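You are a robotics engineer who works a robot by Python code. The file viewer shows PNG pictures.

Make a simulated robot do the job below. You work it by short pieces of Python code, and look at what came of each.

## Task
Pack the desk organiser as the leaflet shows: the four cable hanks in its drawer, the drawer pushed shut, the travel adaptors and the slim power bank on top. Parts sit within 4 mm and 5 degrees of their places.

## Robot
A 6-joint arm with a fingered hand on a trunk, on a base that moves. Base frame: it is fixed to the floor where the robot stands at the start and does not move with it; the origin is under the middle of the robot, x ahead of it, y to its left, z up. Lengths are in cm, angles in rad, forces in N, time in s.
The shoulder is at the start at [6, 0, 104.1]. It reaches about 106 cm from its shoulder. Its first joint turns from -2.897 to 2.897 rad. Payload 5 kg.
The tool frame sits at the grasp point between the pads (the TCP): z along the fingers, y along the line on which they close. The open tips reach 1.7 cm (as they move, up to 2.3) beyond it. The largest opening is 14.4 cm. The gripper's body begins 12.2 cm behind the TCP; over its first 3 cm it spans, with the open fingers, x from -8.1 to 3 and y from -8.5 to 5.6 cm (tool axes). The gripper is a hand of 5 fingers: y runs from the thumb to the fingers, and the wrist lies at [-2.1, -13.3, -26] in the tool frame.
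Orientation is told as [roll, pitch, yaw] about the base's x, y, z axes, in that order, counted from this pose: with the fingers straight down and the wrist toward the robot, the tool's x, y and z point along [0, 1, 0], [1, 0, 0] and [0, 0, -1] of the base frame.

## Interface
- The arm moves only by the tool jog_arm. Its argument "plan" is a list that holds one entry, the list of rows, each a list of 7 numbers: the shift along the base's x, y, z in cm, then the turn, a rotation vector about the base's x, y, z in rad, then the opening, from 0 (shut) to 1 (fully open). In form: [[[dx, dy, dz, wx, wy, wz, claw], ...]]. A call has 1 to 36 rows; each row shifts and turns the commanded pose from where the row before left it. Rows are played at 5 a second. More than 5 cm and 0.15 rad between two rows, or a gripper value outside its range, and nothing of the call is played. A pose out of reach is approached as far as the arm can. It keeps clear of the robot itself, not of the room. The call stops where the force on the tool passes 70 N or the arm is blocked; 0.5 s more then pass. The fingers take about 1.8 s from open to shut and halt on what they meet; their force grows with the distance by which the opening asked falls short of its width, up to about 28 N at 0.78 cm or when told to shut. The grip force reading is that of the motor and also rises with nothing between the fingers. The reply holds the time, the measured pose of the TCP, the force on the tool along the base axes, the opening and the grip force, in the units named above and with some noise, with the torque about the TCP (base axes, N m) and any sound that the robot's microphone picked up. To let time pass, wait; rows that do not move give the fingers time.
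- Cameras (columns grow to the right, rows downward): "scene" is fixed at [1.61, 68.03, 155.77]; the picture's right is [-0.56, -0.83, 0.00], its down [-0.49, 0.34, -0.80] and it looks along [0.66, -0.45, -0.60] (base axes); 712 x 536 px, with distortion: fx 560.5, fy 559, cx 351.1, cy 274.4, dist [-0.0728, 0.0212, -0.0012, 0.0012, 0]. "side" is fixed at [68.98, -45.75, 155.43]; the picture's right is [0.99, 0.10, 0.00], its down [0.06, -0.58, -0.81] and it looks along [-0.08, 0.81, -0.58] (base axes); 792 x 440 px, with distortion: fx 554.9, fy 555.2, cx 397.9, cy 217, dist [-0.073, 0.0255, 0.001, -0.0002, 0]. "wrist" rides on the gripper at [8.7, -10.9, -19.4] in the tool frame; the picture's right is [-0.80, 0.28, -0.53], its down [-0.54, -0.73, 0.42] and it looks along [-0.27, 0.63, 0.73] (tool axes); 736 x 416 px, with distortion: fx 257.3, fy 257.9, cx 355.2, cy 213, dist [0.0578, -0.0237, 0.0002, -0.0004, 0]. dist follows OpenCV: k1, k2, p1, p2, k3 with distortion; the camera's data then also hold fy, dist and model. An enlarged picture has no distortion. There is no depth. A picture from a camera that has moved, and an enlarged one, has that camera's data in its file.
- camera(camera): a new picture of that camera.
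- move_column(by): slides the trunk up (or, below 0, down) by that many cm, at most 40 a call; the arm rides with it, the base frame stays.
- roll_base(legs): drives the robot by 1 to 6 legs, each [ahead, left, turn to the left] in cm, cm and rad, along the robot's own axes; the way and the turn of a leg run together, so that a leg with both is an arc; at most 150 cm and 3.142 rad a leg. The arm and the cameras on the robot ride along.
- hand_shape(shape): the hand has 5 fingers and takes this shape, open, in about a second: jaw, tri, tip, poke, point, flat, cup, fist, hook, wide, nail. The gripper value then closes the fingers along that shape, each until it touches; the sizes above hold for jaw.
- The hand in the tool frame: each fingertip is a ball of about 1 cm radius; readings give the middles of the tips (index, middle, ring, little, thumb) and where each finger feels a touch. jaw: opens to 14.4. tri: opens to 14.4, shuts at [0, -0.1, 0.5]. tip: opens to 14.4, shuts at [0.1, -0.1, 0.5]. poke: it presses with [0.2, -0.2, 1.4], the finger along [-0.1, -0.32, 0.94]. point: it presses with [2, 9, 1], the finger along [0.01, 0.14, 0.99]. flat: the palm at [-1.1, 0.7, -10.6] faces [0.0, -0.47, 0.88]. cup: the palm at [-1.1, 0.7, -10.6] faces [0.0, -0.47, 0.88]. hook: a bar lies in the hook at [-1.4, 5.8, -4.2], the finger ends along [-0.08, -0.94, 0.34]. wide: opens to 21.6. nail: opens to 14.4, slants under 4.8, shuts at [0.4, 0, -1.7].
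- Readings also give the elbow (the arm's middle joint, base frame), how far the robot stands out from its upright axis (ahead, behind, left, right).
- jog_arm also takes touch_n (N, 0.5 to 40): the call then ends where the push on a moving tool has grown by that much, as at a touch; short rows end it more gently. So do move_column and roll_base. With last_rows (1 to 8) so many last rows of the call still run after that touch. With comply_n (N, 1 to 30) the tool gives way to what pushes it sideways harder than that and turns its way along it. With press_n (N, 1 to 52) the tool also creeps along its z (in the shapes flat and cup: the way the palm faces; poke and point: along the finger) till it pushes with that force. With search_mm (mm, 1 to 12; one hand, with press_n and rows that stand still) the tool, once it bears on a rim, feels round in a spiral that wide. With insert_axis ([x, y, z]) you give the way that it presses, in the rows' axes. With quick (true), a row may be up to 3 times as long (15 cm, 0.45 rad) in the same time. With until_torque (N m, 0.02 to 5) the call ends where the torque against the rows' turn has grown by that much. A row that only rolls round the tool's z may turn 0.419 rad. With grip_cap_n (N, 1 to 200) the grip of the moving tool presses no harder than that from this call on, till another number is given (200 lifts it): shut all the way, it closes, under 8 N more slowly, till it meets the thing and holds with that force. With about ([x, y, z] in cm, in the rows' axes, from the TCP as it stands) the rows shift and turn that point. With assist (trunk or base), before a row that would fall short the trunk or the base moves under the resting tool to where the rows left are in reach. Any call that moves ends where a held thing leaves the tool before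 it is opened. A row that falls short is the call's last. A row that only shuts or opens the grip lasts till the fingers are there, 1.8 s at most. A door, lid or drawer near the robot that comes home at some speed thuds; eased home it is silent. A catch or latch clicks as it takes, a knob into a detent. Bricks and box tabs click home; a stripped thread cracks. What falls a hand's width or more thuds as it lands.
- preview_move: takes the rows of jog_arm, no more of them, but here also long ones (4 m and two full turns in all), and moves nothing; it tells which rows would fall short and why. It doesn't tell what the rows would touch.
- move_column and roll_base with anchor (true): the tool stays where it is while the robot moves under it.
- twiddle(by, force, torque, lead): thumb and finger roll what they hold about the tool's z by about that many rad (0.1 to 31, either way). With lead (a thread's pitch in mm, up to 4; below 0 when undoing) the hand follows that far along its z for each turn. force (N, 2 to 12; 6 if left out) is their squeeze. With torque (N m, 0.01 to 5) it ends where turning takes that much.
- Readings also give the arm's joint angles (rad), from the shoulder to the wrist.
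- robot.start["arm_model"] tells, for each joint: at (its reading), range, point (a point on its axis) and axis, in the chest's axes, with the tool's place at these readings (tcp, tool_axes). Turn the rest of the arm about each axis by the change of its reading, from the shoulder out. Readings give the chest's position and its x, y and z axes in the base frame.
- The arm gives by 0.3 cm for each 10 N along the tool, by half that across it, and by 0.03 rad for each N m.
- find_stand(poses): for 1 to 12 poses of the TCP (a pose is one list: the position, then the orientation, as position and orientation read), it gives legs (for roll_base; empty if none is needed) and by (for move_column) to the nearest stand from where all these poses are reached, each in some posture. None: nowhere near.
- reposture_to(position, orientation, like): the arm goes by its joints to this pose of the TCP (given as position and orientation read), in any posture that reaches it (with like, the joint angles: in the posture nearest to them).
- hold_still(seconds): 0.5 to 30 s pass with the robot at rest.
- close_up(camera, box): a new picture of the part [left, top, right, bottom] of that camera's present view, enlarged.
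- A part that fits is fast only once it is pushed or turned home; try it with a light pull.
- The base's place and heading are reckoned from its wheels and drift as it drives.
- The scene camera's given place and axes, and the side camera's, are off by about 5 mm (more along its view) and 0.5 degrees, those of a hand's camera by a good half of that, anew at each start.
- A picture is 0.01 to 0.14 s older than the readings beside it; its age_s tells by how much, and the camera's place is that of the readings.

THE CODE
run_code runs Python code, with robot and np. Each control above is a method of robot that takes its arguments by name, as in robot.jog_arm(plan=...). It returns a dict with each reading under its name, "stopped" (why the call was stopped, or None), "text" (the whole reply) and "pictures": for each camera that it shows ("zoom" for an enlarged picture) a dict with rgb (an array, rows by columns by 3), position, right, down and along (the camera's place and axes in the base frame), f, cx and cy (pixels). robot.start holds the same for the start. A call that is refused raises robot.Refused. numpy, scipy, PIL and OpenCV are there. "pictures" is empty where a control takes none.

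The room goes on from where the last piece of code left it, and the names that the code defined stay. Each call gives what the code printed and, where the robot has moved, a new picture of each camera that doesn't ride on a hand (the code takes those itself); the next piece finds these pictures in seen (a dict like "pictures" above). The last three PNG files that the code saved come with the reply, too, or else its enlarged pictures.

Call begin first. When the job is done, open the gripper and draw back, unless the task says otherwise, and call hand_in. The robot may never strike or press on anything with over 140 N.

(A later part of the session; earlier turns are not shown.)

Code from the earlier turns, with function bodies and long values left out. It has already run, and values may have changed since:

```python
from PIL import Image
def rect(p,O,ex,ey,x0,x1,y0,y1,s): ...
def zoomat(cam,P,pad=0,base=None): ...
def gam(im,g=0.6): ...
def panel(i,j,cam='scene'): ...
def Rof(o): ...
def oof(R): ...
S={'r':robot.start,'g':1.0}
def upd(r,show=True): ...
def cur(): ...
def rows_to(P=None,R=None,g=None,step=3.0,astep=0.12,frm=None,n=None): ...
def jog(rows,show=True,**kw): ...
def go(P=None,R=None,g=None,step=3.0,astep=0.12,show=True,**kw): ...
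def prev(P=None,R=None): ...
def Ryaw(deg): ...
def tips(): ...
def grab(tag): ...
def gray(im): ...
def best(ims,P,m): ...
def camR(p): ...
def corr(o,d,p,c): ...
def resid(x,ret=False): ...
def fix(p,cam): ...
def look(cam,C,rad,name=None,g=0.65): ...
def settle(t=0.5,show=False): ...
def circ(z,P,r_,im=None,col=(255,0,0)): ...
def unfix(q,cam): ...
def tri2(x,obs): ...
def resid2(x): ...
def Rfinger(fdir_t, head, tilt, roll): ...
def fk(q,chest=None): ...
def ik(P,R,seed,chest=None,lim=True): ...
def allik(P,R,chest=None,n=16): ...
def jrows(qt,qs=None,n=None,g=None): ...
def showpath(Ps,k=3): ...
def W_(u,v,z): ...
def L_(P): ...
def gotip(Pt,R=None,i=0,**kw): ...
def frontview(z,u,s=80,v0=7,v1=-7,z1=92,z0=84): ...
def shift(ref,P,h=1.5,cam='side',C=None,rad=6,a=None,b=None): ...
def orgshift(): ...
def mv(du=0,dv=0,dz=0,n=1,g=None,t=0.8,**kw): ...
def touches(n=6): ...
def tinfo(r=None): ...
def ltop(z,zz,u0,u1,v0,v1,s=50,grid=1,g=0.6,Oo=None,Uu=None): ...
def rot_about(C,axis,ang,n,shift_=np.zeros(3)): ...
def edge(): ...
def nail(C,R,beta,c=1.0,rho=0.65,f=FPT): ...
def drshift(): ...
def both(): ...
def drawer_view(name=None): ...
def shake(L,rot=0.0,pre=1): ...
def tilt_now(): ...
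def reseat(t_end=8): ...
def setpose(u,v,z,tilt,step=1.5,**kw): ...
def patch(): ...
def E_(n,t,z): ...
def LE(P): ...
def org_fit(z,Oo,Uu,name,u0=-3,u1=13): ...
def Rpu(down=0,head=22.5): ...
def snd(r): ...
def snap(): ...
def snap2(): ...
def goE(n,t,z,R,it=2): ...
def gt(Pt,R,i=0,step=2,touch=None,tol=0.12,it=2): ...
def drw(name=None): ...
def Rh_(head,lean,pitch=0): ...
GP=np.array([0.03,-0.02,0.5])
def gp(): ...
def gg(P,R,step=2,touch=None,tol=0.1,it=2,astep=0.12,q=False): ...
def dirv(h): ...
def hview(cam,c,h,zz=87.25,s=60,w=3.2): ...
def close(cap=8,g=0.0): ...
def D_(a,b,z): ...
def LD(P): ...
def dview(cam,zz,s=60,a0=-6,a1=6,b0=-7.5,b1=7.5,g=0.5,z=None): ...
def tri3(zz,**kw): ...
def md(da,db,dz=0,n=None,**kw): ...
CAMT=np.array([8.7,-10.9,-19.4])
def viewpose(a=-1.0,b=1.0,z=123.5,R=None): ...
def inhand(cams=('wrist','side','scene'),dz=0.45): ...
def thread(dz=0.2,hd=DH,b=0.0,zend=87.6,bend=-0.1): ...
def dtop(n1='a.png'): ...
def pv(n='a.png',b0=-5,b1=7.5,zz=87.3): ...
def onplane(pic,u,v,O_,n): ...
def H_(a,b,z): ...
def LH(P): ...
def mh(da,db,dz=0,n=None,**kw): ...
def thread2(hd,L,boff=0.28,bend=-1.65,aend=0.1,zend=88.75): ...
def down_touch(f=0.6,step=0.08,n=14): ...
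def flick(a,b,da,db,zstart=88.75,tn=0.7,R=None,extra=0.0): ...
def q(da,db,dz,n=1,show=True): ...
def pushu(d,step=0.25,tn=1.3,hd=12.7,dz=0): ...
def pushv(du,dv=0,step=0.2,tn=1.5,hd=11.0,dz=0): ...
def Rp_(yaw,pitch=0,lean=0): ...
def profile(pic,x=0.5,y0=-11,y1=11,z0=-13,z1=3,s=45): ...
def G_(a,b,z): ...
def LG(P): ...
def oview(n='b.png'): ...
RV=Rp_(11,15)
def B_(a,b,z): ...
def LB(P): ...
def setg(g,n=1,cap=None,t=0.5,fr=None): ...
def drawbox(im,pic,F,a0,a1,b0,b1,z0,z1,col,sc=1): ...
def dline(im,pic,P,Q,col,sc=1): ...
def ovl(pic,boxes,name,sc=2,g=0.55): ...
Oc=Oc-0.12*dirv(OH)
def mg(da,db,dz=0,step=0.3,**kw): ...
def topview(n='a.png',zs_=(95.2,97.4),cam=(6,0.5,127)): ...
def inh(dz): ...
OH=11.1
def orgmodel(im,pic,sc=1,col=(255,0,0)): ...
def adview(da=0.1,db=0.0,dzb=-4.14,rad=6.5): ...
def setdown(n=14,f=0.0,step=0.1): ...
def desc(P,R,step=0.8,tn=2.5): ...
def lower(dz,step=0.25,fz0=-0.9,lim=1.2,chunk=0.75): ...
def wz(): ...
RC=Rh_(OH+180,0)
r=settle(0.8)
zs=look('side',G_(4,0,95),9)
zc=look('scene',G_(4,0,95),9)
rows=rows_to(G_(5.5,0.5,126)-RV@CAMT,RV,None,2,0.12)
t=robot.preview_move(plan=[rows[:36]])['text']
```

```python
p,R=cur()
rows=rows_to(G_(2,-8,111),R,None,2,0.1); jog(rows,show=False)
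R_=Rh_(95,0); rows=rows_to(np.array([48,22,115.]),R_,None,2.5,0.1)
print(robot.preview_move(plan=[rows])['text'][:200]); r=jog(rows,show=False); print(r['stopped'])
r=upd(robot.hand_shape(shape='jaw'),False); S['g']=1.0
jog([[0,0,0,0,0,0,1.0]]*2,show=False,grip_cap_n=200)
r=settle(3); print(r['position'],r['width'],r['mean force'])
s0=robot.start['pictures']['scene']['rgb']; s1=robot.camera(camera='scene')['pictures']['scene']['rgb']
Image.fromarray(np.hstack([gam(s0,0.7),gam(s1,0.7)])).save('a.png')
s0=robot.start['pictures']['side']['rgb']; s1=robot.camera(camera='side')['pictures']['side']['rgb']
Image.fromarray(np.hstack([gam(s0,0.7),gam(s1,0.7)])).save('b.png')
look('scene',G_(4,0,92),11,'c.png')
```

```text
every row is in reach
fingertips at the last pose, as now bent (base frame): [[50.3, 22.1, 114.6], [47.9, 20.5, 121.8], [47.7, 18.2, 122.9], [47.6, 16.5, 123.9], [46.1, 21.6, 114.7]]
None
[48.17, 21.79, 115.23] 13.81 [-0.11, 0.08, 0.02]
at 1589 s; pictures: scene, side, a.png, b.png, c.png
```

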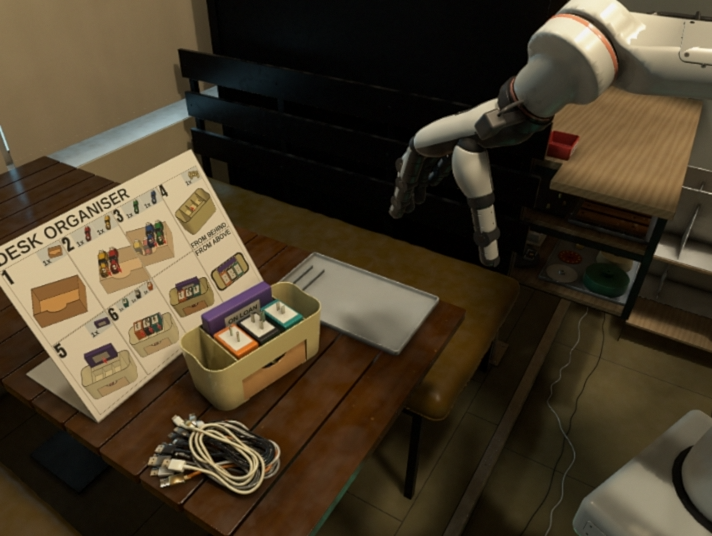

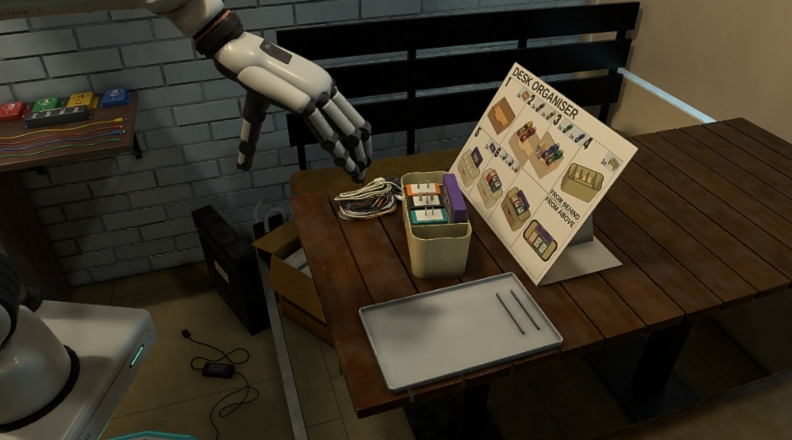

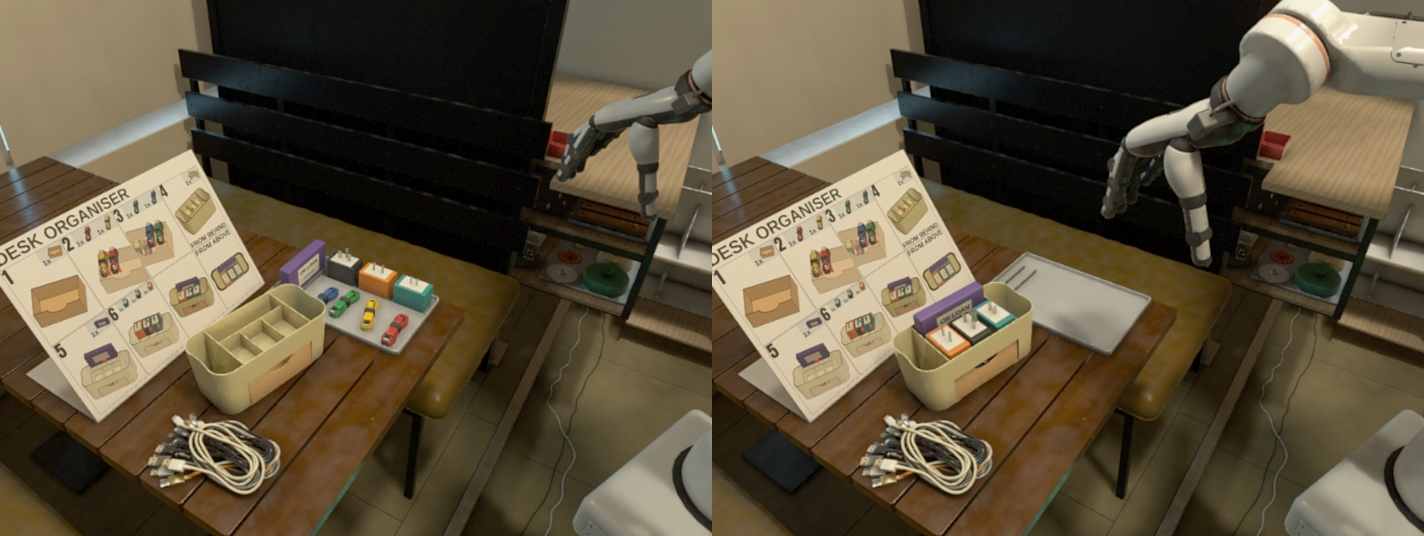

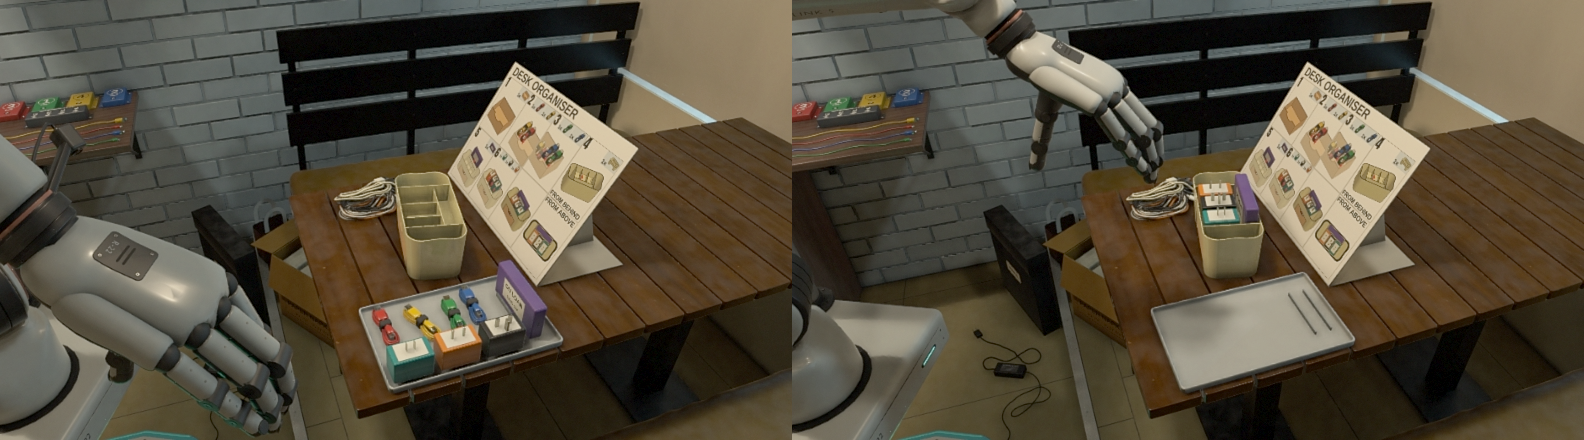

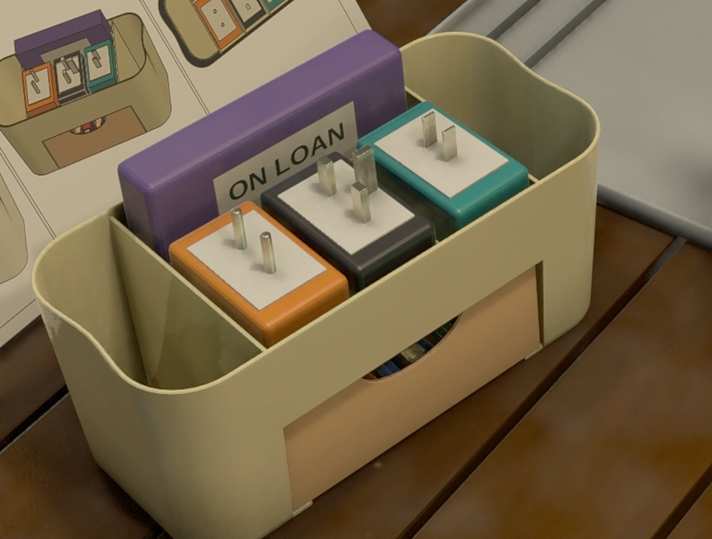

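Request:
hand_in()

```text
Handed in.
```

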